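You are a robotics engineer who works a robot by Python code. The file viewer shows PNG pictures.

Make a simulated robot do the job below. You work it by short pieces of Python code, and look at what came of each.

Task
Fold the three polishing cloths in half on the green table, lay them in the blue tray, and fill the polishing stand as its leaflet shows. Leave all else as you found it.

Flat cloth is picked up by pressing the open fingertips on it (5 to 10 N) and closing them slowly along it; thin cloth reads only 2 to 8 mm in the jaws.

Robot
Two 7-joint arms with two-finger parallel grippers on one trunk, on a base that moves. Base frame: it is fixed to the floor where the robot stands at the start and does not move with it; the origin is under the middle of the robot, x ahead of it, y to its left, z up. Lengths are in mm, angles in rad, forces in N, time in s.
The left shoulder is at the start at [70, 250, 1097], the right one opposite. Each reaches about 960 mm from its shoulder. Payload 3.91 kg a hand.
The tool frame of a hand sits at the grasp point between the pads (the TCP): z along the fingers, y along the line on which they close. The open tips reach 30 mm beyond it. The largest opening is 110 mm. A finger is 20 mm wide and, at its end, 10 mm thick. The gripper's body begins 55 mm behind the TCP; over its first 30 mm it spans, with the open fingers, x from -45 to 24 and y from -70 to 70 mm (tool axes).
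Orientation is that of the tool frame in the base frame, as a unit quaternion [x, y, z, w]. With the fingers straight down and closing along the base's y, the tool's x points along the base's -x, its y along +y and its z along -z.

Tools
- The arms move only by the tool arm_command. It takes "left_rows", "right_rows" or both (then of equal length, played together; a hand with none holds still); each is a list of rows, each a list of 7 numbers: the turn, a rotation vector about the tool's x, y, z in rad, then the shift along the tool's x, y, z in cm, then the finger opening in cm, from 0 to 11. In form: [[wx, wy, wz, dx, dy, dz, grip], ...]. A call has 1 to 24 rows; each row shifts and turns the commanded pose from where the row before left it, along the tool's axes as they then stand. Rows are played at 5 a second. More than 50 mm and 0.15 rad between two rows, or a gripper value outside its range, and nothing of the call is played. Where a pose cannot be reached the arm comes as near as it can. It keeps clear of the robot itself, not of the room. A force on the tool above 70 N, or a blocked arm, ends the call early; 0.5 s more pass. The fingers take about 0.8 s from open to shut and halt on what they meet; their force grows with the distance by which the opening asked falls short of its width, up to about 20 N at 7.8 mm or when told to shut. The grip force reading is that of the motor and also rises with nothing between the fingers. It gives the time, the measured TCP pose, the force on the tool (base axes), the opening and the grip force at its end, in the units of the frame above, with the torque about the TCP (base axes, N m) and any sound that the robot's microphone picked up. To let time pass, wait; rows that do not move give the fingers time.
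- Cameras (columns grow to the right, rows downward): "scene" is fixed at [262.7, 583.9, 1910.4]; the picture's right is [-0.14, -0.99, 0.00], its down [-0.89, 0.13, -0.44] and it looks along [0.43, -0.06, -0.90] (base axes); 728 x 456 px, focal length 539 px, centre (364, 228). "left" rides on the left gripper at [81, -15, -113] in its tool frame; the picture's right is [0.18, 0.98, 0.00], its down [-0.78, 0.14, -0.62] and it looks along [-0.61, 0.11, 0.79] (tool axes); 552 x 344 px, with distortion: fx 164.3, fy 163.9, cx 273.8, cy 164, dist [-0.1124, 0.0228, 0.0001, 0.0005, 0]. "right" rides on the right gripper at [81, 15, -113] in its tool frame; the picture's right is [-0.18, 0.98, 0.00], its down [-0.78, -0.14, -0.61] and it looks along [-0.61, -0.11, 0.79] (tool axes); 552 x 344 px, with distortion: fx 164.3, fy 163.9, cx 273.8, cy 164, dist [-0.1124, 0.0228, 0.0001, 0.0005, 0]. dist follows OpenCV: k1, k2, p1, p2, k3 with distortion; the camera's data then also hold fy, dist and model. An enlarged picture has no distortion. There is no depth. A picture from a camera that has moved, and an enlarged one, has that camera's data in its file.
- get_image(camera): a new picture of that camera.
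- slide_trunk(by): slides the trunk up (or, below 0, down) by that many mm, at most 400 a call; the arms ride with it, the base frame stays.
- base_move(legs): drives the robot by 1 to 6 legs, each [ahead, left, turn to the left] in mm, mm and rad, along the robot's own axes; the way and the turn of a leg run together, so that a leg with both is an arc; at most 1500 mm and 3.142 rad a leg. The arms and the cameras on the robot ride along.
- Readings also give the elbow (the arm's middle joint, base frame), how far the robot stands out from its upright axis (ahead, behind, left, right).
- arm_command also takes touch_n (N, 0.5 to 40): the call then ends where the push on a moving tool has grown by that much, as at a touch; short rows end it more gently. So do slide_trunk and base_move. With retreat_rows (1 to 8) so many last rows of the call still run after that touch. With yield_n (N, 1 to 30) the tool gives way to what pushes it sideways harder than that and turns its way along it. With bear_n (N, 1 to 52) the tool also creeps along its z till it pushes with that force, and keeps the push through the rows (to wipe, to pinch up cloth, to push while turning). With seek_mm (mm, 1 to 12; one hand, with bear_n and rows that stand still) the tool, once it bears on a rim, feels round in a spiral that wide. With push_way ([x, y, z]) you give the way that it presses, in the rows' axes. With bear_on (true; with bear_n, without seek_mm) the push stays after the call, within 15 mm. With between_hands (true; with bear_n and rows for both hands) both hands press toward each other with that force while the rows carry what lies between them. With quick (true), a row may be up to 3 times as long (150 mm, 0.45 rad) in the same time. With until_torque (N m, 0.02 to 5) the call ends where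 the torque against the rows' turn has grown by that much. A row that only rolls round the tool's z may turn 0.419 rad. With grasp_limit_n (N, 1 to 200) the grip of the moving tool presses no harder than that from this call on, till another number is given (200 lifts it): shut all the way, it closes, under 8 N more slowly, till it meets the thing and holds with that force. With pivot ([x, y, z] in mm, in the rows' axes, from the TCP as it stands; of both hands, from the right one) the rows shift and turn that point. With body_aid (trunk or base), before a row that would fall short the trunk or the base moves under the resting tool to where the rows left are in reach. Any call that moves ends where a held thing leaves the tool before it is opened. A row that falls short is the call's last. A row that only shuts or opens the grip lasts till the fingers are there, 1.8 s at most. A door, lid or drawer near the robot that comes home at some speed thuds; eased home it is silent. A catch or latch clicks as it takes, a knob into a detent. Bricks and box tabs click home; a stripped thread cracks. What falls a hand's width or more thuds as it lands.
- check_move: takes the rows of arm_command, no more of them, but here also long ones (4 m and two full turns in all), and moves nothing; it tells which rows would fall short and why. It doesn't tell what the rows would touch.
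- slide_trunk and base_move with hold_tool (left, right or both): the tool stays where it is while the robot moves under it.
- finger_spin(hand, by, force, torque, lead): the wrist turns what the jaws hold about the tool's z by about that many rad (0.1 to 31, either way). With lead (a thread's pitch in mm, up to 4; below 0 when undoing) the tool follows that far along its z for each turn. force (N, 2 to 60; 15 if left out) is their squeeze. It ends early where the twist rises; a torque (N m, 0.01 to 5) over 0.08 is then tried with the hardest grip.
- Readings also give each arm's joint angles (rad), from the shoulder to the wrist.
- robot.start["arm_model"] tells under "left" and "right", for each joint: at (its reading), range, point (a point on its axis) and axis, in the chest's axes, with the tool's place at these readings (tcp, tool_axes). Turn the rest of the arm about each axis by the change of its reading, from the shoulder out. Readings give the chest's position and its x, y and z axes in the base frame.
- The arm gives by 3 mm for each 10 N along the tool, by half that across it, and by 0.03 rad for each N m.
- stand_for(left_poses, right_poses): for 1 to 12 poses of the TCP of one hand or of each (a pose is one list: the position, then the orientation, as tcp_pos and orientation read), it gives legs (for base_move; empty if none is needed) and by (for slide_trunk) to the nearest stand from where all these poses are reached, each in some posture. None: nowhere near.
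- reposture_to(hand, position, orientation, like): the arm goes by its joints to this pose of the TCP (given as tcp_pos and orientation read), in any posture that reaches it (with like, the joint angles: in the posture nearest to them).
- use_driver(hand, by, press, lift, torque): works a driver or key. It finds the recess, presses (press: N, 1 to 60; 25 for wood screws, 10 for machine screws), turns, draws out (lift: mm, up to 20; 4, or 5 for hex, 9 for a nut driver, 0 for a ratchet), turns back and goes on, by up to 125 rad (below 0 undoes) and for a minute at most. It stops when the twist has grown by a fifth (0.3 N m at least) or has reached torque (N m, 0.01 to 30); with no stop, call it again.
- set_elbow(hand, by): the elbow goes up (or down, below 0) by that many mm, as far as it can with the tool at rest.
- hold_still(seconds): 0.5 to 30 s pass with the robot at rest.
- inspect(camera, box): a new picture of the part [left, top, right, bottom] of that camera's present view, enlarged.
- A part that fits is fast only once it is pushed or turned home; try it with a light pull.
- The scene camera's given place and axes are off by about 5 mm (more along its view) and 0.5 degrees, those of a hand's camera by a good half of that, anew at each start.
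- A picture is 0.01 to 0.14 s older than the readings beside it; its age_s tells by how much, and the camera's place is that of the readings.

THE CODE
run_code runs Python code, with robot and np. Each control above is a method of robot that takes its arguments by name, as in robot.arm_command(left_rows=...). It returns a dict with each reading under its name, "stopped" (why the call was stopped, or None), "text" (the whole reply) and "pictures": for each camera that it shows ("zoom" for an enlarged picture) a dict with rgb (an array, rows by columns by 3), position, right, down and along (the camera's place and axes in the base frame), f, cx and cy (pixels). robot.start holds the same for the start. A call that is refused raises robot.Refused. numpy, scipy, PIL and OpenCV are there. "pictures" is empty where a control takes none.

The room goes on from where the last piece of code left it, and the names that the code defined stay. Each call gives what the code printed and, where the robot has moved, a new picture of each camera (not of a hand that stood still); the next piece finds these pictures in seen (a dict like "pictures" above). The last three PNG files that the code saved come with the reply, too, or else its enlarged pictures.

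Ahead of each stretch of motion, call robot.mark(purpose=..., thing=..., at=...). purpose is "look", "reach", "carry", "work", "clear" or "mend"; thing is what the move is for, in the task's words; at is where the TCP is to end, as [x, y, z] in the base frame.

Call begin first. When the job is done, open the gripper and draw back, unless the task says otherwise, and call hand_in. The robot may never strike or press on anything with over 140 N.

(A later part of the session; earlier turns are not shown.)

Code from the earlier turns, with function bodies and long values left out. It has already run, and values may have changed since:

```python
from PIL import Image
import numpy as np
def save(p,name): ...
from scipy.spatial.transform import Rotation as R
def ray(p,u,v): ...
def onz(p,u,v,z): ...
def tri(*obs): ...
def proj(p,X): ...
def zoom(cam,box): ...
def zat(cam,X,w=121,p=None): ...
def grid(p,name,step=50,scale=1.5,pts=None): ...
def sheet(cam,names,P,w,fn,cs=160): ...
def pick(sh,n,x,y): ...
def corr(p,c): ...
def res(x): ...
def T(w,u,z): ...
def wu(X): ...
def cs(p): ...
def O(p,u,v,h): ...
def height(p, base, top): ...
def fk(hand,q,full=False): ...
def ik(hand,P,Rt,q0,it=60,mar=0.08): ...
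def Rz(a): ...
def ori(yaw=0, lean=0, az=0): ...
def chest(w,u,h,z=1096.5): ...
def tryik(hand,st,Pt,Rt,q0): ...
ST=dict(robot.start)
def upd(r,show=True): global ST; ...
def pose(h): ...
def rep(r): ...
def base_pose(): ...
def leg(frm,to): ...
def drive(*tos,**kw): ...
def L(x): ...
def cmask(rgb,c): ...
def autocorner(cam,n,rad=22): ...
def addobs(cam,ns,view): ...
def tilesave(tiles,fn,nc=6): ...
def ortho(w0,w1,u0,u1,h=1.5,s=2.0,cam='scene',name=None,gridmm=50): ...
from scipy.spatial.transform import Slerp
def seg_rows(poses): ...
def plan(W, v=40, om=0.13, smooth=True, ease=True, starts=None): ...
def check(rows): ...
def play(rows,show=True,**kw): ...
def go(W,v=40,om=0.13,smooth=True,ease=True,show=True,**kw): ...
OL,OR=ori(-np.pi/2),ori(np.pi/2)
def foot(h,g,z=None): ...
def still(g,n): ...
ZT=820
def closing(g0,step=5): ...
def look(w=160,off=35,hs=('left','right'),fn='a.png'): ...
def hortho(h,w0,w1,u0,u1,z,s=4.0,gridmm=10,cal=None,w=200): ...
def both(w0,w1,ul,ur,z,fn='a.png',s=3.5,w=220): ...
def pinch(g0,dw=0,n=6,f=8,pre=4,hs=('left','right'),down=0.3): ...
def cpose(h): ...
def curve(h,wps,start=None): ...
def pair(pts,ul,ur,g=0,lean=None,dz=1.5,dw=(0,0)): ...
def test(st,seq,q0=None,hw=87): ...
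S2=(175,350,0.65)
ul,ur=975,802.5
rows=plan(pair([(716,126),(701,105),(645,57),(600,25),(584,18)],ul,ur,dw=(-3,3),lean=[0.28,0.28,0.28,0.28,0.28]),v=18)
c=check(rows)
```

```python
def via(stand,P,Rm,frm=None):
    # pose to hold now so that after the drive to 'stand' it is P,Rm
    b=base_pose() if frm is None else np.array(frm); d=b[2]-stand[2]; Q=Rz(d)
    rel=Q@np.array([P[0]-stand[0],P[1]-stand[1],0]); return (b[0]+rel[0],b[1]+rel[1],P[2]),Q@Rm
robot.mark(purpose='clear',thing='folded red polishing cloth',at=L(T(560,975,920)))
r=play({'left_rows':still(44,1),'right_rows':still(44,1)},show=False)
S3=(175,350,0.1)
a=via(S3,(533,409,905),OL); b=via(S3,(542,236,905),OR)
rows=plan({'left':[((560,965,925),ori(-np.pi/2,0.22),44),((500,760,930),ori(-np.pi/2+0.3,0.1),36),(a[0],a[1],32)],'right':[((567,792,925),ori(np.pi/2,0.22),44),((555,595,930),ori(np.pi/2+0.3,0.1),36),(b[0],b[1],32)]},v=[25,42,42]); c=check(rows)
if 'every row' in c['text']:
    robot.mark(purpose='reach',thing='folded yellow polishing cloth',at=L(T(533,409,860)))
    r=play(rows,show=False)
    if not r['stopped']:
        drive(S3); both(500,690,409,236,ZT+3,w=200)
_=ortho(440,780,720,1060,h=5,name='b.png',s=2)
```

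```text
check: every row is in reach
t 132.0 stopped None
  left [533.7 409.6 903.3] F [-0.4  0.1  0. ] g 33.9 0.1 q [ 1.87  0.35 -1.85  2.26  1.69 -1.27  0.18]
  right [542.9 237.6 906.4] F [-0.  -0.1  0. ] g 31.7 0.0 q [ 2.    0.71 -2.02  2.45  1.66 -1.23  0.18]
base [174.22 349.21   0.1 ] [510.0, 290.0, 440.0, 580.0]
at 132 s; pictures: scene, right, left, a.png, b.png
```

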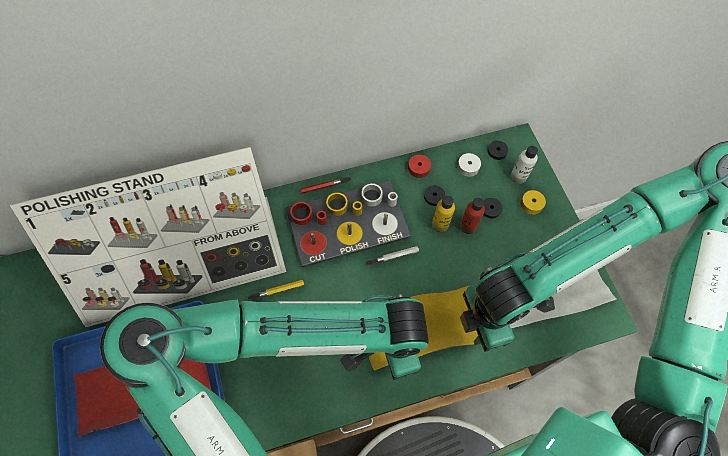

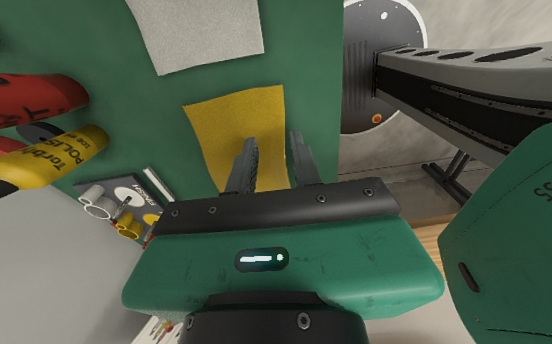

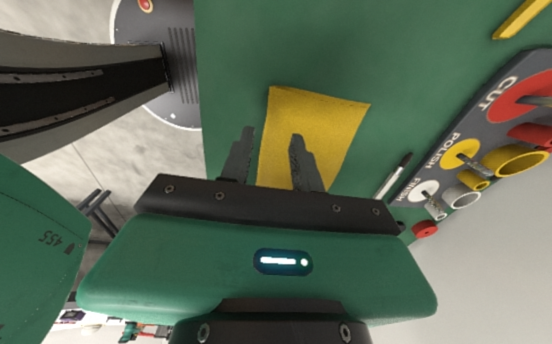

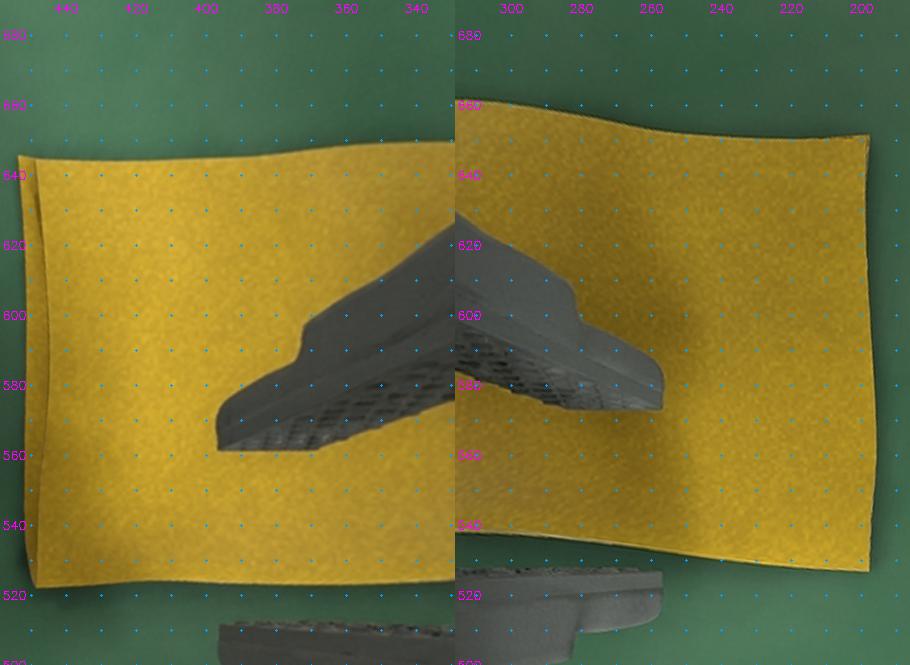

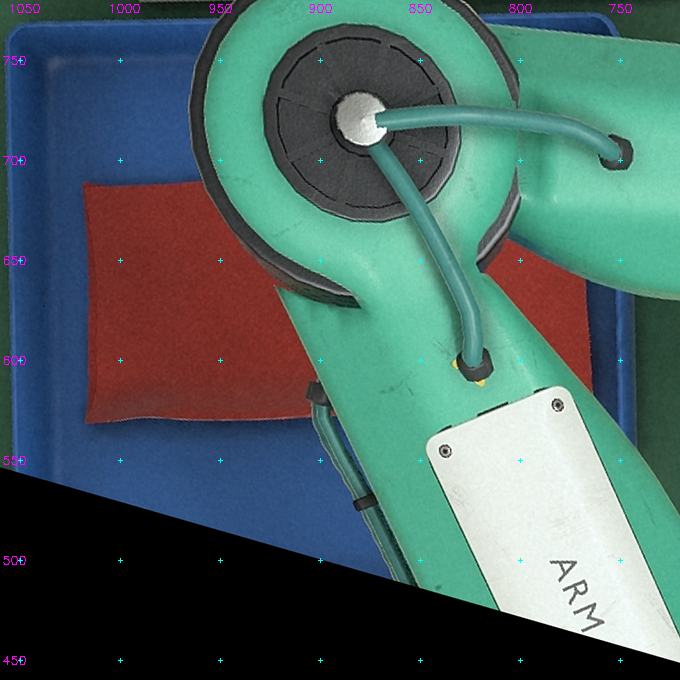

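```python
rows=plan({'left':[((533.5,410,857),OL,32)],'right':[((536.5,237,858),OR,32)]},v=20); c=check(rows)
if 'every row' in c['text']:
    play(rows,show=False)
    r=pinch(32,12,n=5,f=7,down=0.4)
    zs_=look(150,35,fn='b.png'); both(500,690,410,237,ZT+3)
```

```text
check: every row is in reach
t 135.7 stopped None
  left [543.2 409.4 850.2] F [-4.8 -1.2  7.2] g 2.6 19.9 q [ 1.78  0.33 -1.93  2.22  1.55 -1.23  0.18]
  right [546.4 237.5 850.5] F [-5.3  2.3  7.9] g 2.6 7.4 q [ 1.88  0.68 -2.1   2.43  1.48 -1.18  0.23]
  | left joints allow a turn about the tool's z of: [3.142, -2.793] | right joints allow a turn about the tool's z of: [2.793, -3.142]
at 136 s; pictures: scene, right, left, b.png, a.png
```

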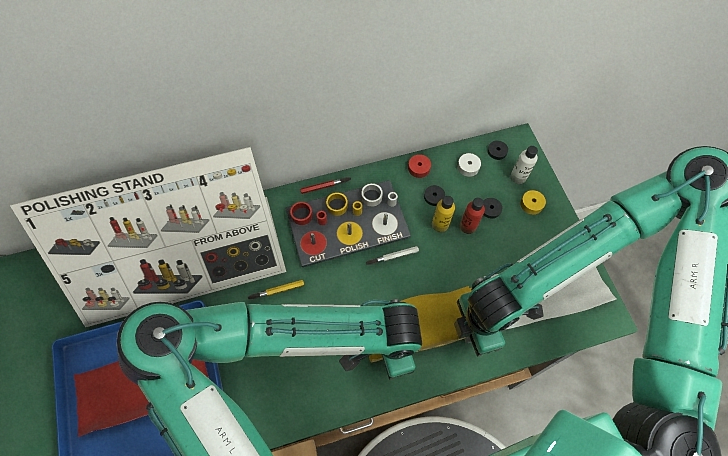

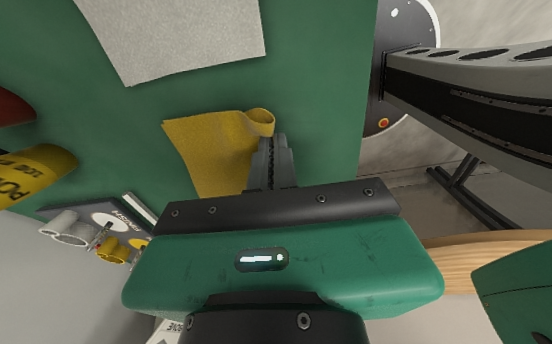

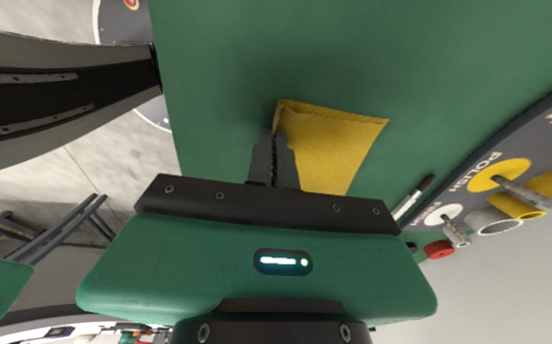

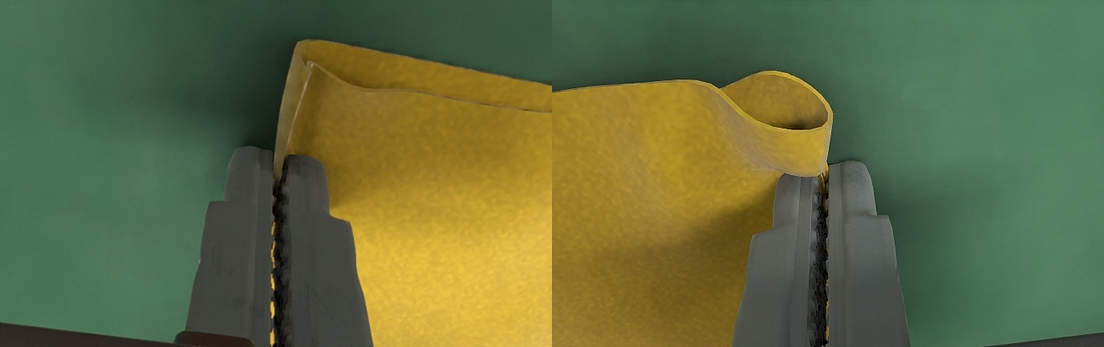

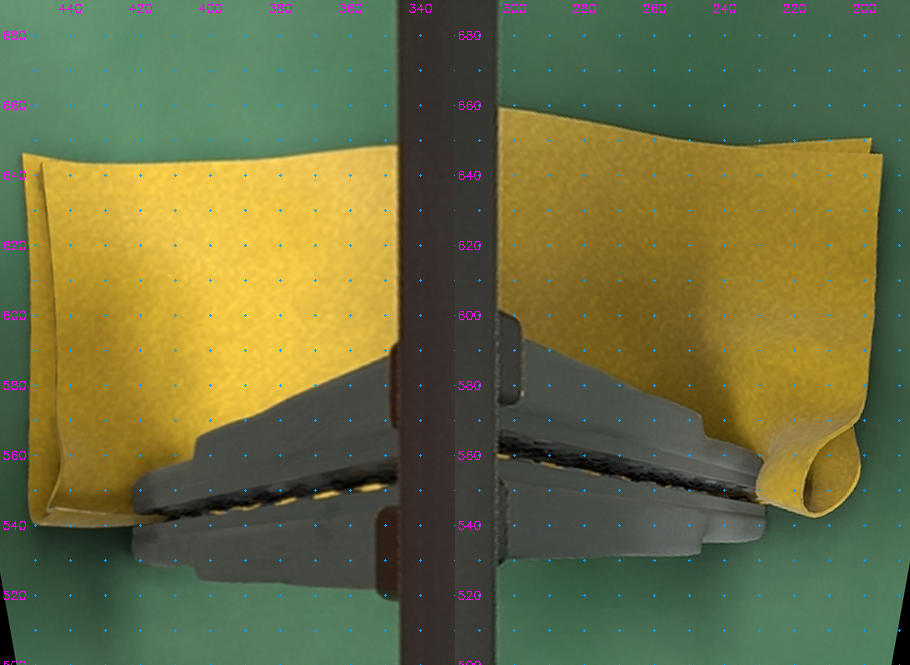

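```python
robot.mark(purpose='carry',thing='folded yellow polishing cloth',at=L(T(540,975,870)))
r=go(pair([(547,14),(585,105),(610,168)],409.5,237.5,dw=(-1.5,1.5)),v=[7,25,28])
if not r['stopped'] and min(ST['left_grip_width'],ST['right_grip_width'])>1.2:
    drive(S2)
    def carry_rows(tips,lean,ul,ur,dw,v=36):
        # rigid two-hand move: interpolate the pair's centre and yaw
        pl,rl=cpose('left'); pr,rr=cpose('right'); a,b=wu(pl),wu(pr); c0=(a+b)/2; d=a-b; y0=np.arctan2(-d[0],d[1]); half0=np.linalg.norm(d[:2])/2
        W={'left':[],'right':[]}; Wt=pair([tips],ul,ur,lean=[lean],dw=dw); A,B=Wt['left'][0][0],Wt['right'][0][0]; c1=(A+B)/2; D=A-B; y1=np.arctan2(-D[0],D[1])
        for s in np.linspace(0,1,7)[1:]:
            c=c0+(c1-c0)*s; c[2]=c0[2]+(c1[2]-c0[2])*s**3; y=y0+(y1-y0)*s; e=np.array([-np.sin(y),np.cos(y),0])*half0; dz=np.array([0,0,(d[2]+(D[2]-d[2])*s)/2])
            for h,r0_,r1_,sg in(('left',rl,Wt['left'][0][1],1),('right',rr,Wt['right'][0][1],-1)):
                W[h].append((c+sg*(e+dz),Slerp([0,1],R.from_matrix([r0_,r1_]))(s).as_matrix(),0))
        return plan(W,v=v)
    rows=carry_rows((688,158),0.2,974,802,(-3,3)); c=check(rows)
    if 'every row' in c['text']: play(rows)
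    zs_=[zoom('left',[205,45,355,185]),zoom('right',[195,45,345,185])]; Image.fromarray(np.hstack([z['rgb'] for z in zs_])).save('b.png')
```

```text
t 138.2 stopped None
  left [ 609.5  409.7 1017.3] F [-0.3 -2.4 -0.4] g 2.2 19.7 q [ 1.98  0.4  -1.68  2.02  1.93 -1.45 -0.1 ]
  right [ 611.9  237.4 1019.4] F [-0.2  2.3 -0.2] g 2.6 7.7 q [ 2.15  0.76 -1.87  2.22  1.97 -1.42 -0.1 ]
  | left joints allow a turn about the tool's z of: [2.967, -3.84] | right joints allow a turn about the tool's z of: [3.491, -2.967]
t 140.2 stopped None
  left [ 513.6  626.4 1017.3] F [ 0.6 -1.7  0. ] g 2.2 20.1 q [ 1.98  0.4  -1.68  2.02  1.93 -1.45 -0.1 ]
  right [ 605.9  480.7 1019.1] F [-0.8  1.2  0. ] g 2.6 7.7 q [ 2.15  0.76 -1.87  2.23  1.97 -1.42 -0.09]
base [176.55 350.69   0.66] [500.0, 290.0, 450.0, 590.0]
check: every row is in reach
t 143.1 stopped None
  left [ 678.6  975.5 1005.2] F [-0.5 -3.2 -0.1] g 2.2 19.5 q [ 1.77  0.46 -1.68  1.08  1.75 -1.44 -1.62]
  right [ 683.5  804.1 1007.4] F [ 0.1  2.9 -0.1] g 2.6 7.2 q [ 1.96  0.   -1.93  1.16  1.87 -1.45  0.15]
  | left joints allow a turn about the tool's z of: [1.396, -4.712] | right joints allow a turn about the tool's z of: [3.142, -3.142]
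at 143 s; pictures: scene, right, left, b.png
```

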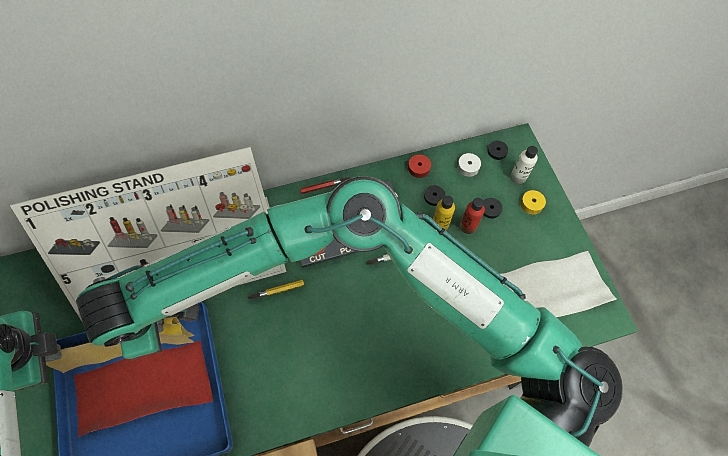

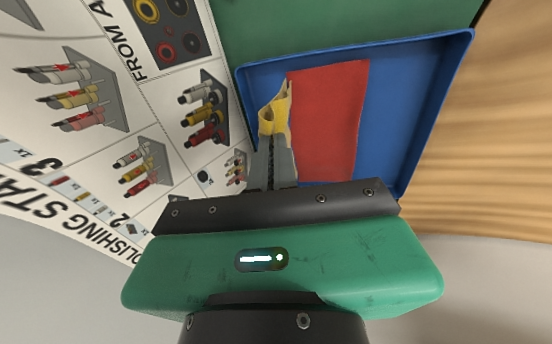

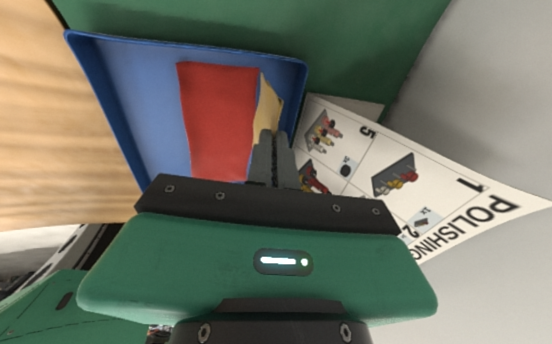

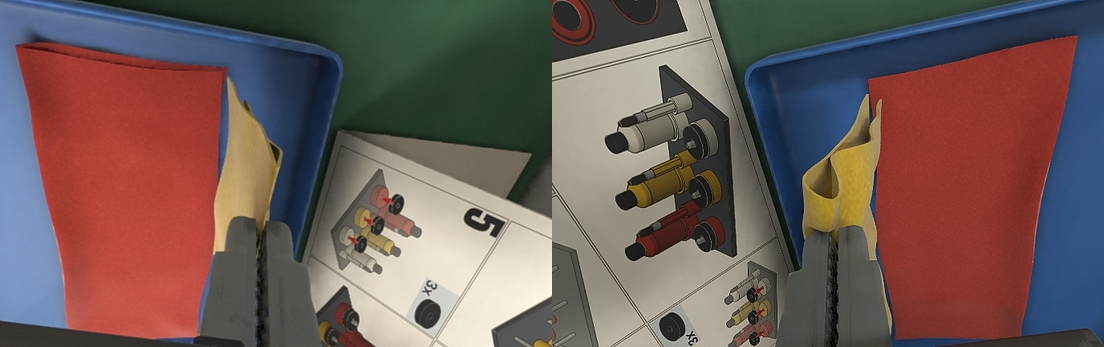

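```python
rows=plan(pair([(672,130),(657,109),(603,61),(558,30),(540,22)],973.5,804.5,dw=(-3,3),lean=[0.2]*5),v=18); c=check(rows)
if 'every row' in c['text']:
    play(rows)
    zs_=look(170,35,fn='b.png'); both(500,720,974,803,ZT+8,s=3,w=300)
```

```text
check: every row is in reach
t 147.9 stopped None
  left [531.5 971.7 871.2] F [-0.5 -2.1  0. ] g 2.2 19.8 q [ 1.65  0.86 -1.78  1.63  1.59 -1.22 -1.46]
  right [538.6 803.4 870.7] F [0.1 1.7 0.2] g 2.6 7.2 q [ 1.86 -0.16 -2.02  1.39  1.78 -1.25  0.55]
  | left joints allow a turn about the tool's z of: [1.396, -4.363] | right joints allow a turn about the tool's z of: [2.618, -3.491]
at 148 s; pictures: scene, right, left, b.png, a.png
```

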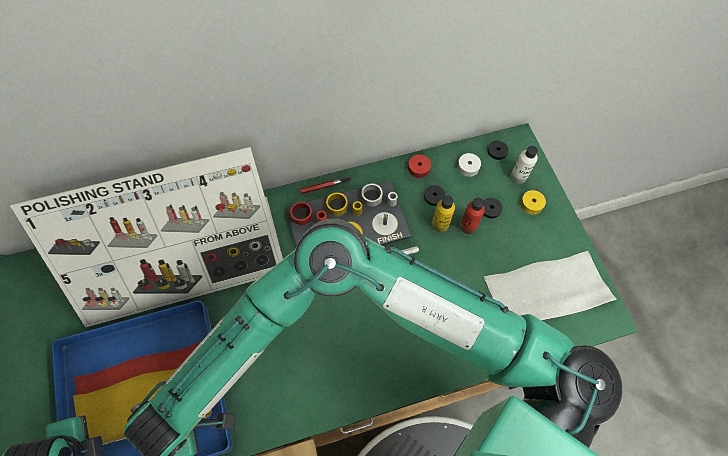

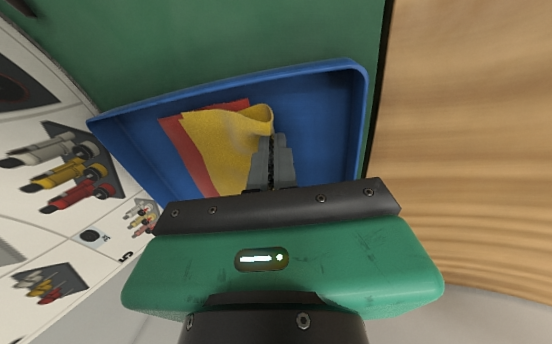

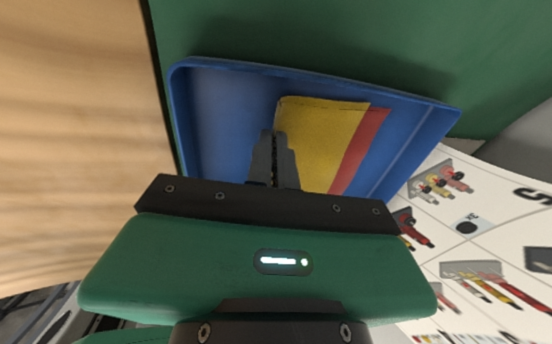

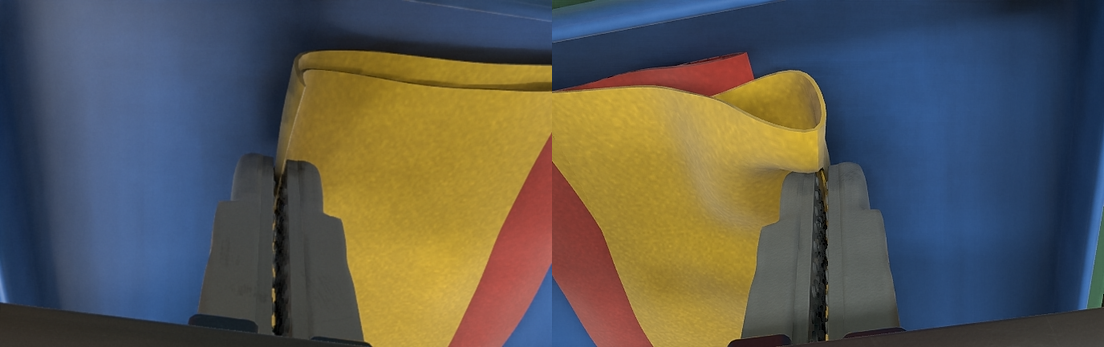

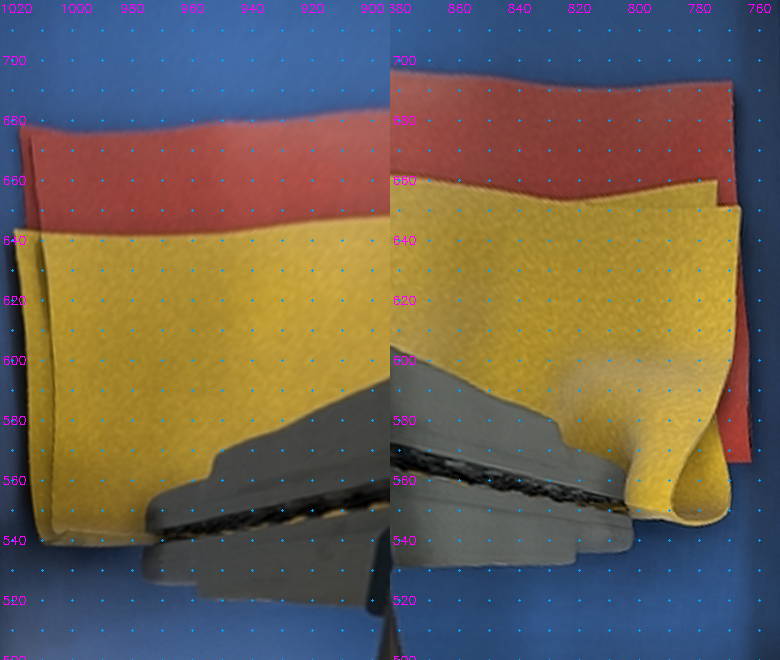

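```python
robot.mark(purpose='clear',thing='folded yellow polishing cloth',at=L(T(522,965,925)))
r=play({'left_rows':still(44,1),'right_rows':still(44,1)},show=False)
S4=(175,350,-0.45)
a=via(S4,(538,124,905),OL); b=via(S4,(540,-48,905),OR); print(a[0],b[0])
rows=plan({'left':[((522,965,928),ori(-np.pi/2,0.15),44),((535,760,930),ori(-np.pi/2+0.6,0.07),36),(a[0],a[1],32)],'right':[((529,795,928),ori(np.pi/2,0.15),44),((635,620,930),ori(np.pi/2+0.6,0.07),36),(b[0],b[1],32)]},v=[25,42,42]); c=check(rows)
if 'every row' in c['text']:
    robot.mark(purpose='reach',thing='folded white polishing cloth',at=L(T(538,124,860)))
    r=play(rows,show=False)
    if not r['stopped']:
        drive(S4); both(500,690,124,-48,ZT+3,w=200)
_=ortho(440,780,720,1060,h=7,name='b.png',s=2)
```

```text
(np.float64(541.5116164507806), np.float64(573.516988790732), 905) (np.float64(696.0857261950619), np.float64(498.0527946536255), 905)
check: every row is in reach
t 156.7 stopped None
  left [541.1 125.2 903.7] F [0.  0.  0.1] g 33.6 0.1 q [ 1.78  0.22 -1.77  1.97  1.7  -1.36  0.6 ]
  right [545.  -47.  905.7] F [-0.2  0.2  0.2] g 33.6 0.1 q [ 1.93  0.78 -2.01  2.05  1.72 -1.3  -0.83]
base [171.71 345.84  -0.45] [560.0, 290.0, 390.0, 600.0]
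at 157 s; pictures: scene, right, left, a.png, b.png
```

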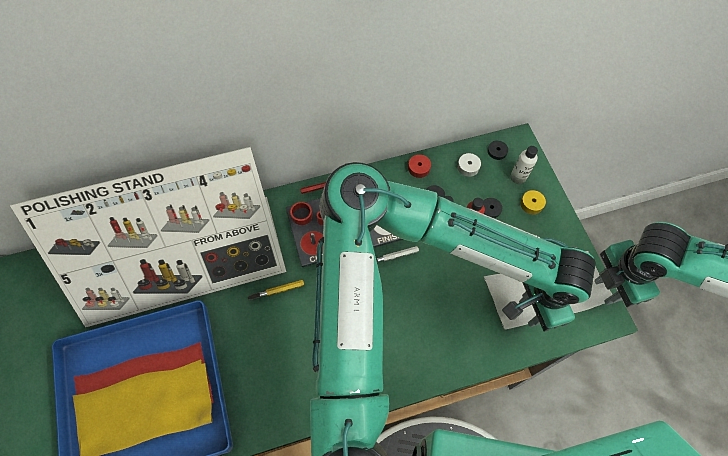

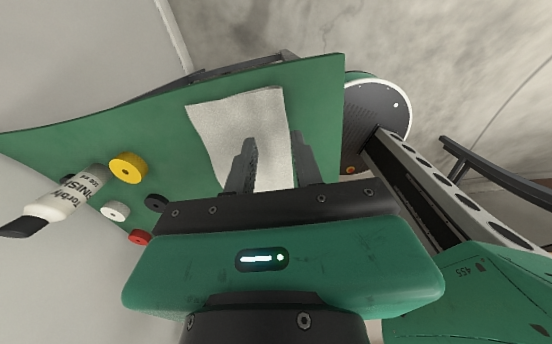

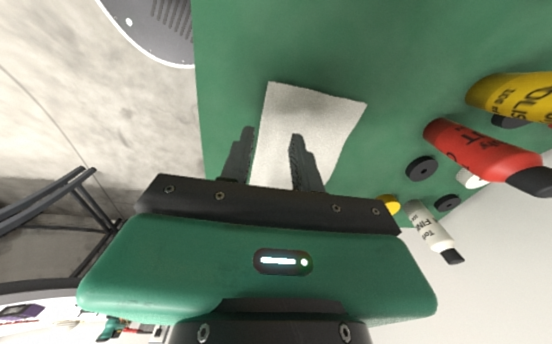

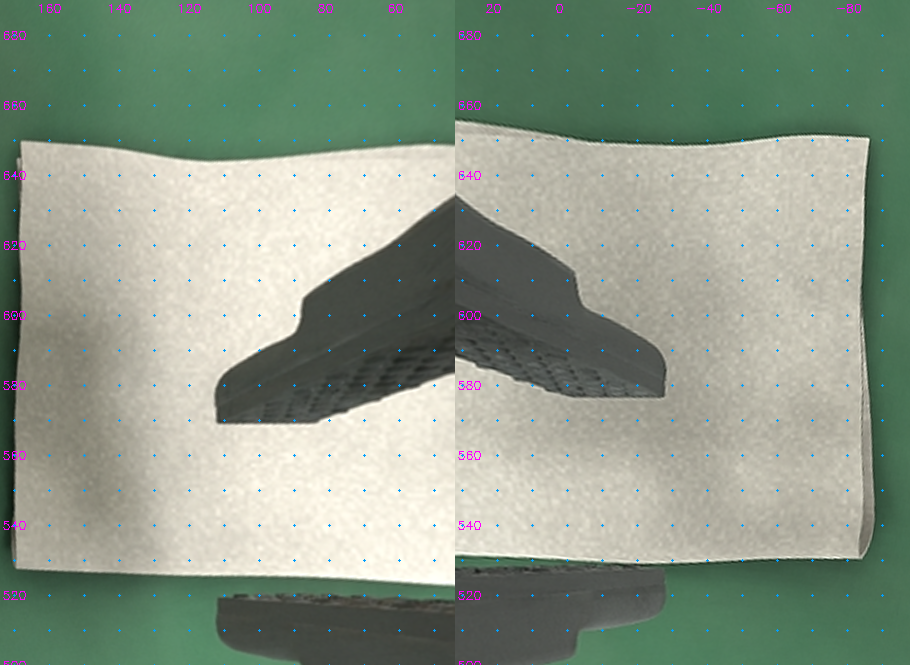

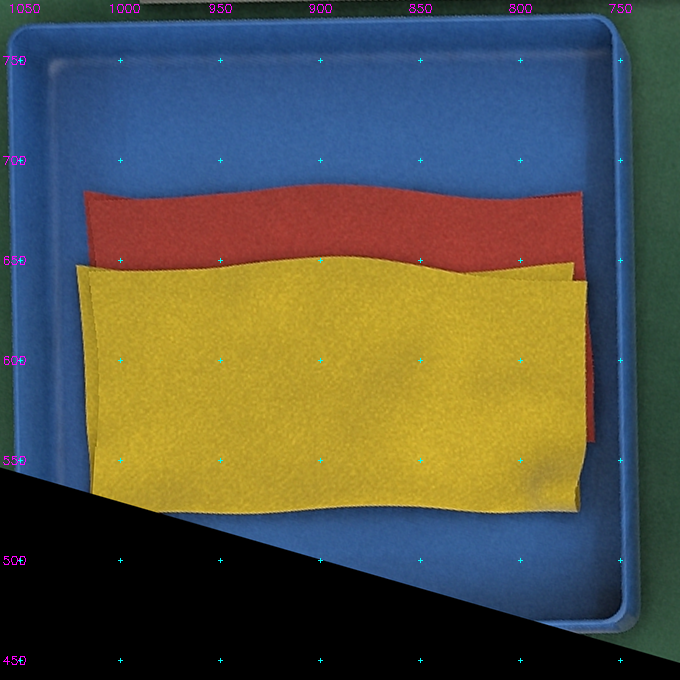

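```python
rows=plan({'left':[((535.5,129,857),OL,32)],'right':[((536.5,-46,858),OR,32)]},v=20); c=check(rows)
if 'every row' in c['text']:
    play(rows,show=False)
    r=pinch(32,11,n=5,f=7,down=0.4)
    zs_=look(150,35,fn='b.png'); both(500,690,129,-46,ZT+3)
```

```text
check: every row is in reach
t 160.5 stopped None
  left [546.  128.5 852.6] F [-1.9 -1.5  8.1] g 2.6 7.0 q [ 1.69  0.22 -1.84  1.97  1.58 -1.3   0.61]
  right [545.8 -45.2 850.3] F [-5.6  1.8  7.9] g 8.0 3.8 q [ 1.83  0.76 -2.04  2.03  1.61 -1.23 -0.8 ]
  | left joints allow a turn about the tool's z of: [3.491, -2.443] | right joints allow a turn about the tool's z of: [3.84, -2.094]
at 161 s; pictures: scene, right, left, b.png, a.png
```

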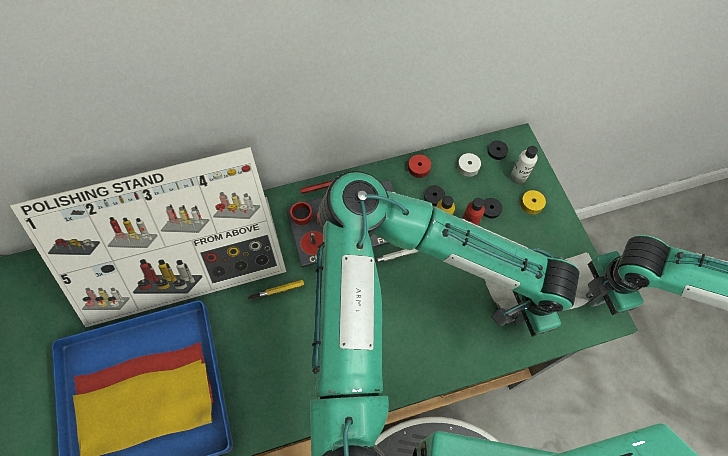

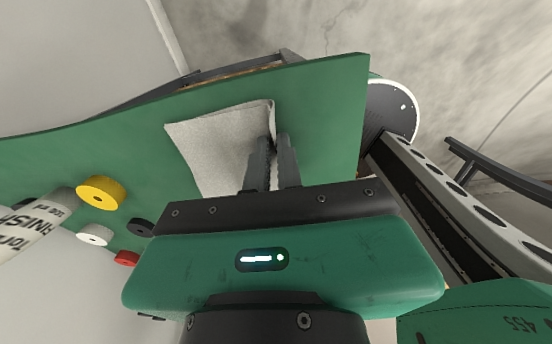

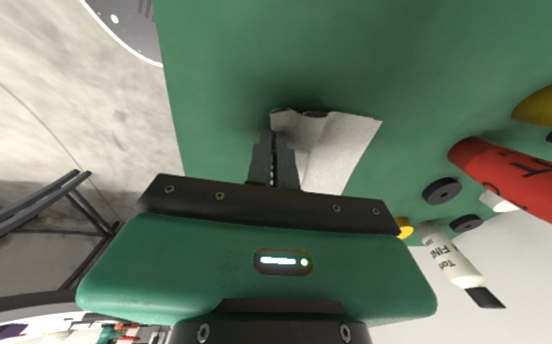

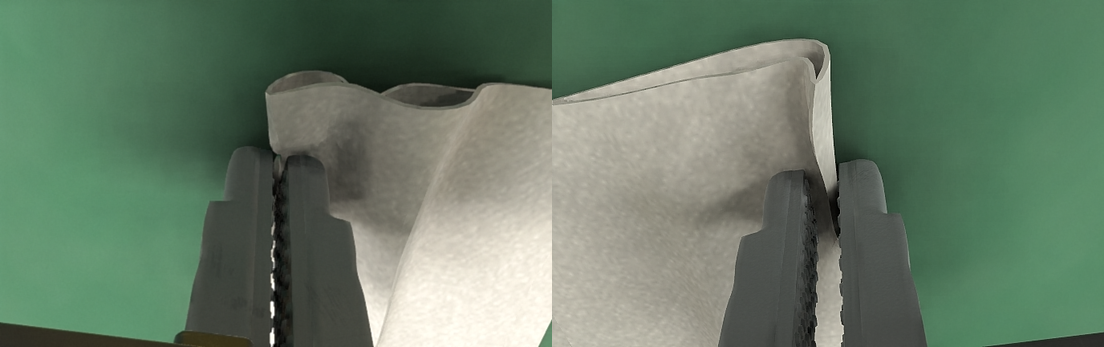

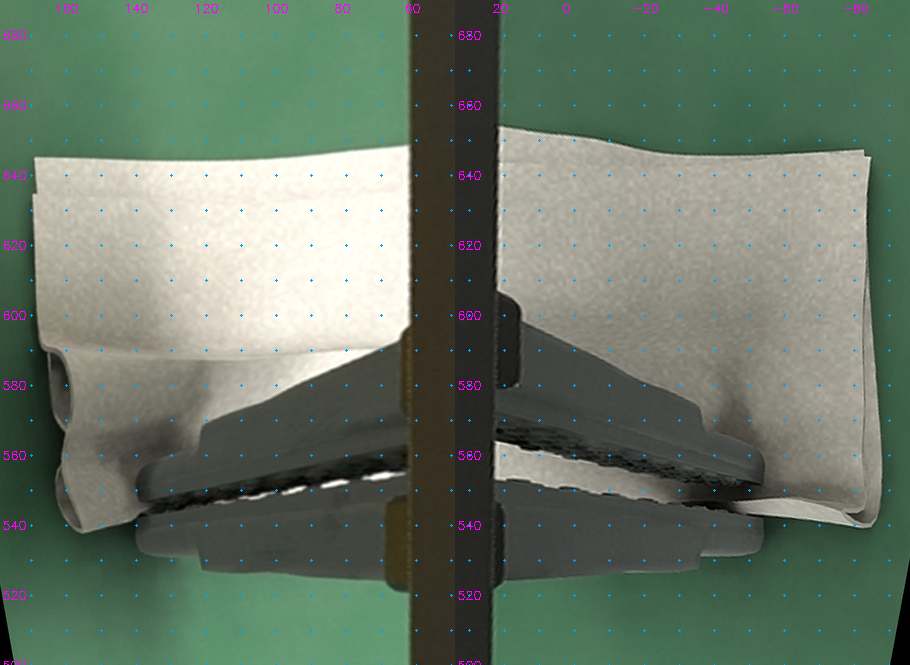

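```python
robot.mark(purpose='carry',thing='folded white polishing cloth',at=L(T(505,975,875)))
r=go(pair([(549,16),(585,105),(600,168)],127.5,-45,dw=(-1,1)),v=[7,25,28])
zs_=[zoom('left',[225,65,335,165]),zoom('right',[215,65,325,165])]; Image.fromarray(np.hstack([z['rgb'] for z in zs_])).save('b.png')
```

```text
t 163.7 stopped None
  left [ 598.8  127.1 1016.4] F [-0.3 -1.7  0. ] g 2.2 5.9 q [ 1.9   0.31 -1.63  1.85  1.88 -1.52  0.4 ]
  right [ 599.1  -44.6 1018.7] F [-0.2  1.7 -0.1] g 2.2 20.4 q [ 2.03  0.69 -1.86  1.85  1.91 -1.49 -0.93]
  | left joints allow a turn about the tool's z of: [3.316, -3.316] | right joints allow a turn about the tool's z of: [4.189, -2.094]
at 164 s; pictures: scene, right, left, b.png
```

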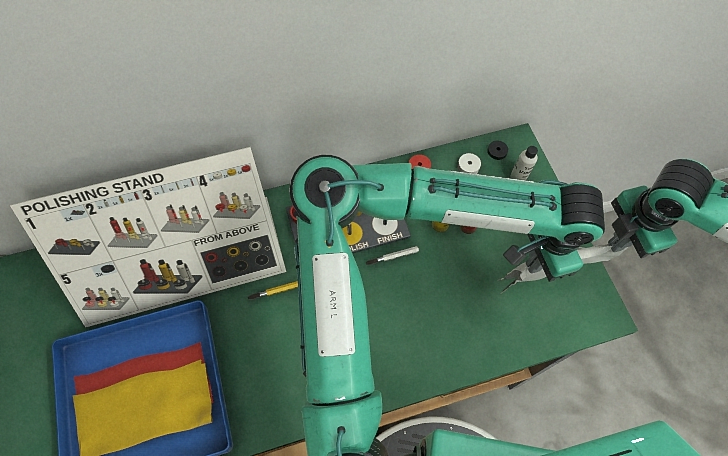

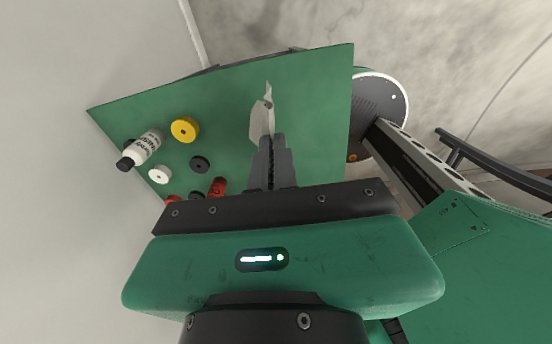

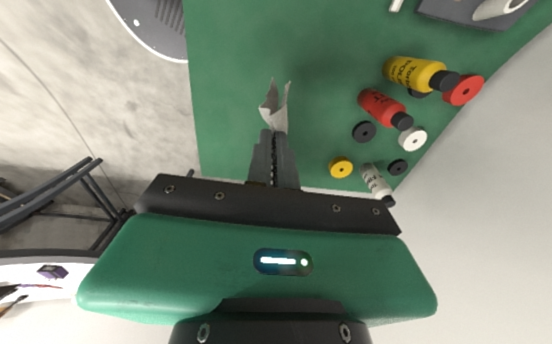

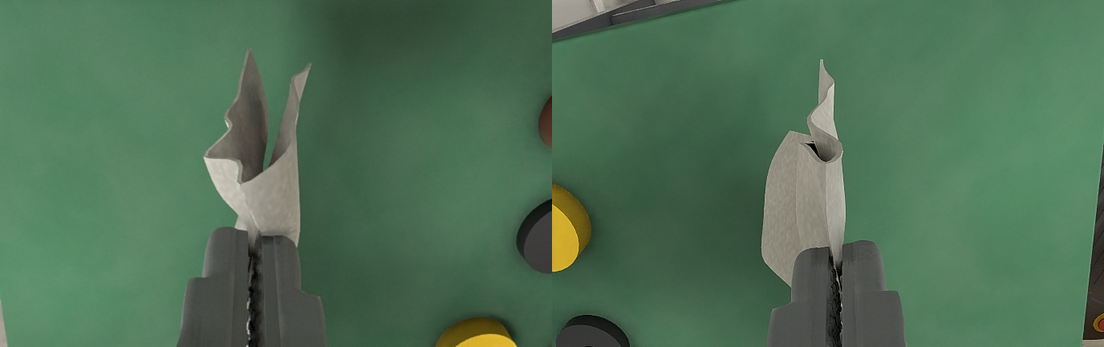

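```python
r=go({'left':[((594,250,1018),OL,0)],'right':[((594,80,1019.5),OR,0)]},v=35)
if not r['stopped'] and min(ST['left_grip_width'],ST['right_grip_width'])>1.2:
    drive(S2)
    rows=carry_rows((648,162),0.12,972.5,803.5,(-3,3)); c=check(rows)
    if 'every row' in c['text']: play(rows)
    zs_=[zoom('left',[205,45,355,185]),zoom('right',[195,45,345,185])]; Image.fromarray(np.hstack([z['rgb'] for z in zs_])).save('b.png')
```

```text
t 166.6 stopped None
  left [ 593.9  249.3 1018.7] F [-0.1 -0.1 -0.1] g 2.2 6.7 q [ 1.94  0.6  -1.63  2.16  1.91 -1.54  0.43]
  right [ 594.    80.9 1019.4] F [-0.4  0.3 -0.1] g 2.2 20.3 q [ 2.05  0.47 -1.82  1.93  1.96 -1.41 -0.65]
  | left joints allow a turn about the tool's z of: [3.491, -3.142] | right joints allow a turn about the tool's z of: [4.189, -2.443]
t 169.9 stopped None
  left [ 458.6  679.7 1018.9] F [-0.  -0.1  0. ] g 2.2 6.6 q [ 1.94  0.6  -1.63  2.16  1.91 -1.54  0.43]
  right [ 608.2  603.  1019.2] F [-0.2  0.  -0.2] g 2.2 19.8 q [ 2.05  0.47 -1.82  1.92  1.96 -1.41 -0.65]
base [178.57 354.14   0.65] [550.0, 290.0, 530.0, 480.0]
check: every row is in reach
t 172.7 stopped None
  left [ 640.8  972.5 1010.3] F [-0.3 -2.2  0. ] g 2.2 6.8 q [ 1.75  0.55 -1.61  1.2   1.7  -1.56 -1.56]
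  right [ 647.2  805.8 1011.4] F [-0.2  1.7  0.2] g 2.2 19.5 q [ 2.   -0.01 -1.95  1.21  1.99 -1.41  0.18]
  | left joints allow a turn about the tool's z of: [1.396, -4.538] | right joints allow a turn about the tool's z of: [3.142, -3.142]
at 173 s; pictures: scene, right, left, b.png
```

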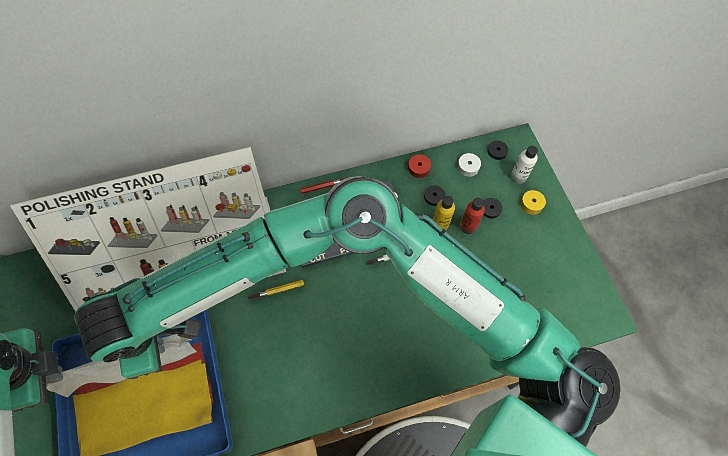

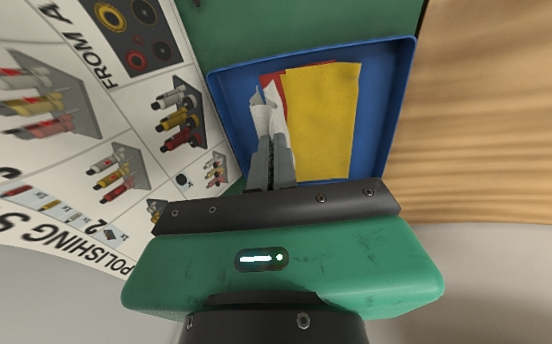

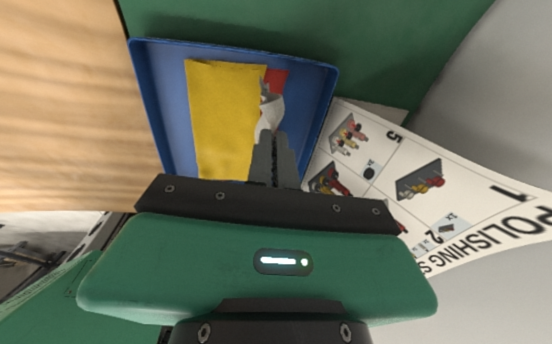

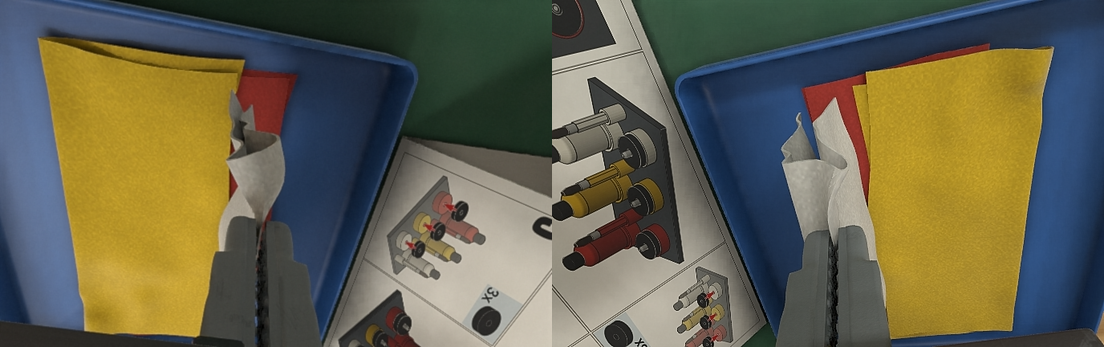

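```python
rows=plan(pair([(640,135),(626,113),(574,65),(530,35),(511,27)],971.5,807.5,dw=(-3,3),lean=[0.12]*5),v=18); c=check(rows)
if 'every row' in c['text']:
    play(rows)
    zs_=look(170,35,fn='b.png'); both(480,700,974,803,ZT+11,s=3,w=300)
```

```text
check: every row is in reach
t 178.1 stopped None
  left [504.8 971.2 875.6] F [-0.  -2.8  0.1] g 2.2 7.3 q [ 1.6   0.9  -1.69  1.68  1.56 -1.35 -1.43]
  right [510.2 807.  878.2] F [0.2 2.5 0. ] g 2.2 20.1 q [ 1.89 -0.18 -2.02  1.4   1.89 -1.21  0.53]
  | left joints allow a turn about the tool's z of: [1.571, -4.363] | right joints allow a turn about the tool's z of: [2.618, -3.491]
at 178 s; pictures: scene, right, left, b.png, a.png
```

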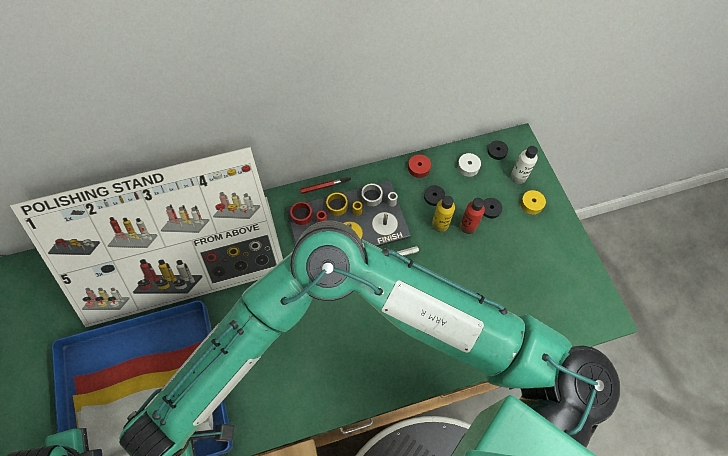

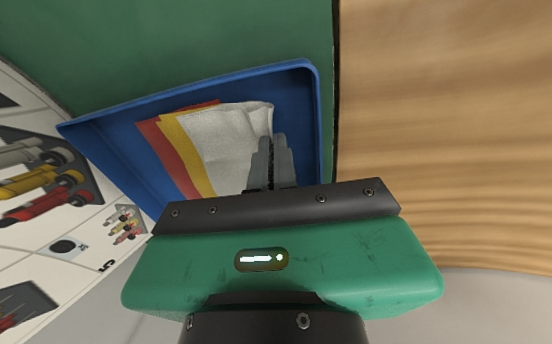

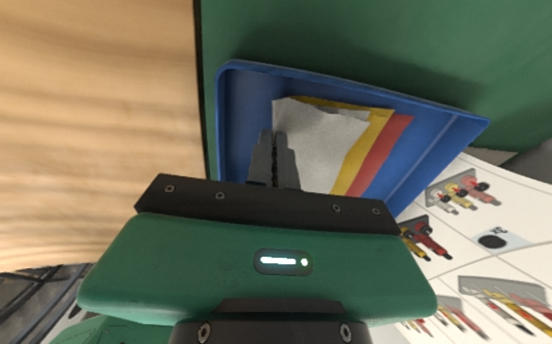

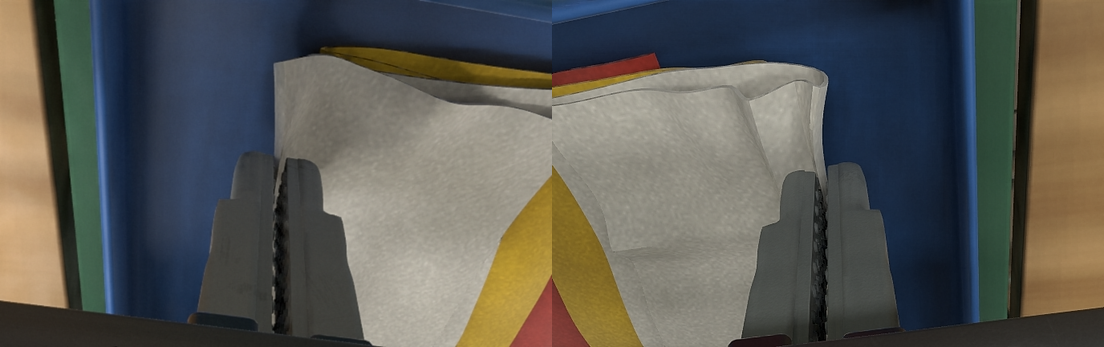

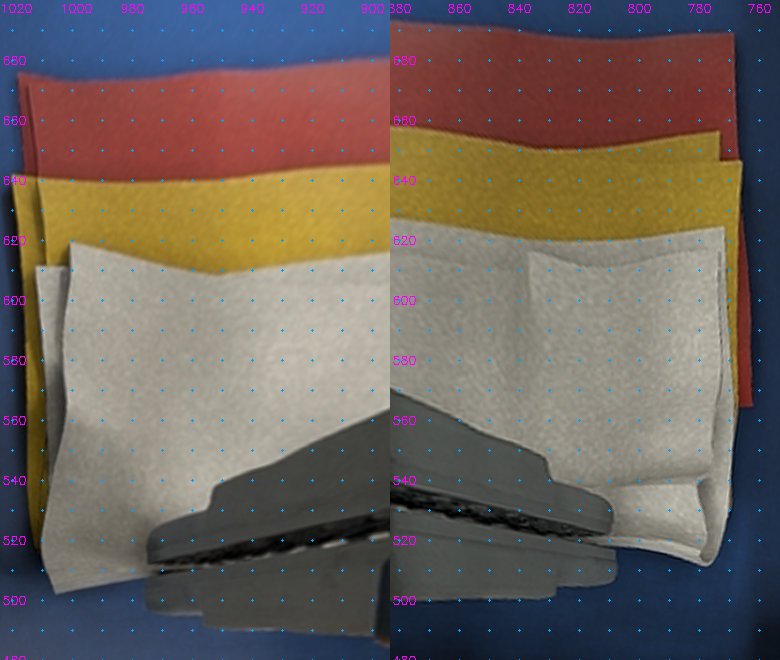

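```python
robot.mark(purpose='clear',thing='folded white polishing cloth',at=L(T(505,965,960)))
r=play({'left_rows':still(36,1),'right_rows':still(36,1)},show=False)
r=go({'left':[((505,965,960),ori(-np.pi/2,0.1),40)],'right':[((512,795,960),ori(np.pi/2,0.1),40)]},v=30)
zs_=look(200,110,fn='b.png'); both(470,700,974,803,ZT+11,s=3,w=260)
```

```text
t 180.6 stopped None
  left [504.6 965.8 959.4] F [-0.4  0.1  0.1] g 39.4 0.1 q [ 1.71  0.89 -1.63  1.68  1.65 -1.52 -1.44]
  right [511.6 794.  961.1] F [-0.2 -0.3 -0.1] g 39.4 0.1 q [ 2.   -0.11 -1.93  1.44  1.98 -1.3   0.5 ]
  | left joints allow a turn about the tool's z of: [1.571, -4.363] | right joints allow a turn about the tool's z of: [2.618, -3.491]
at 181 s; pictures: scene, right, left, b.png, a.png
```

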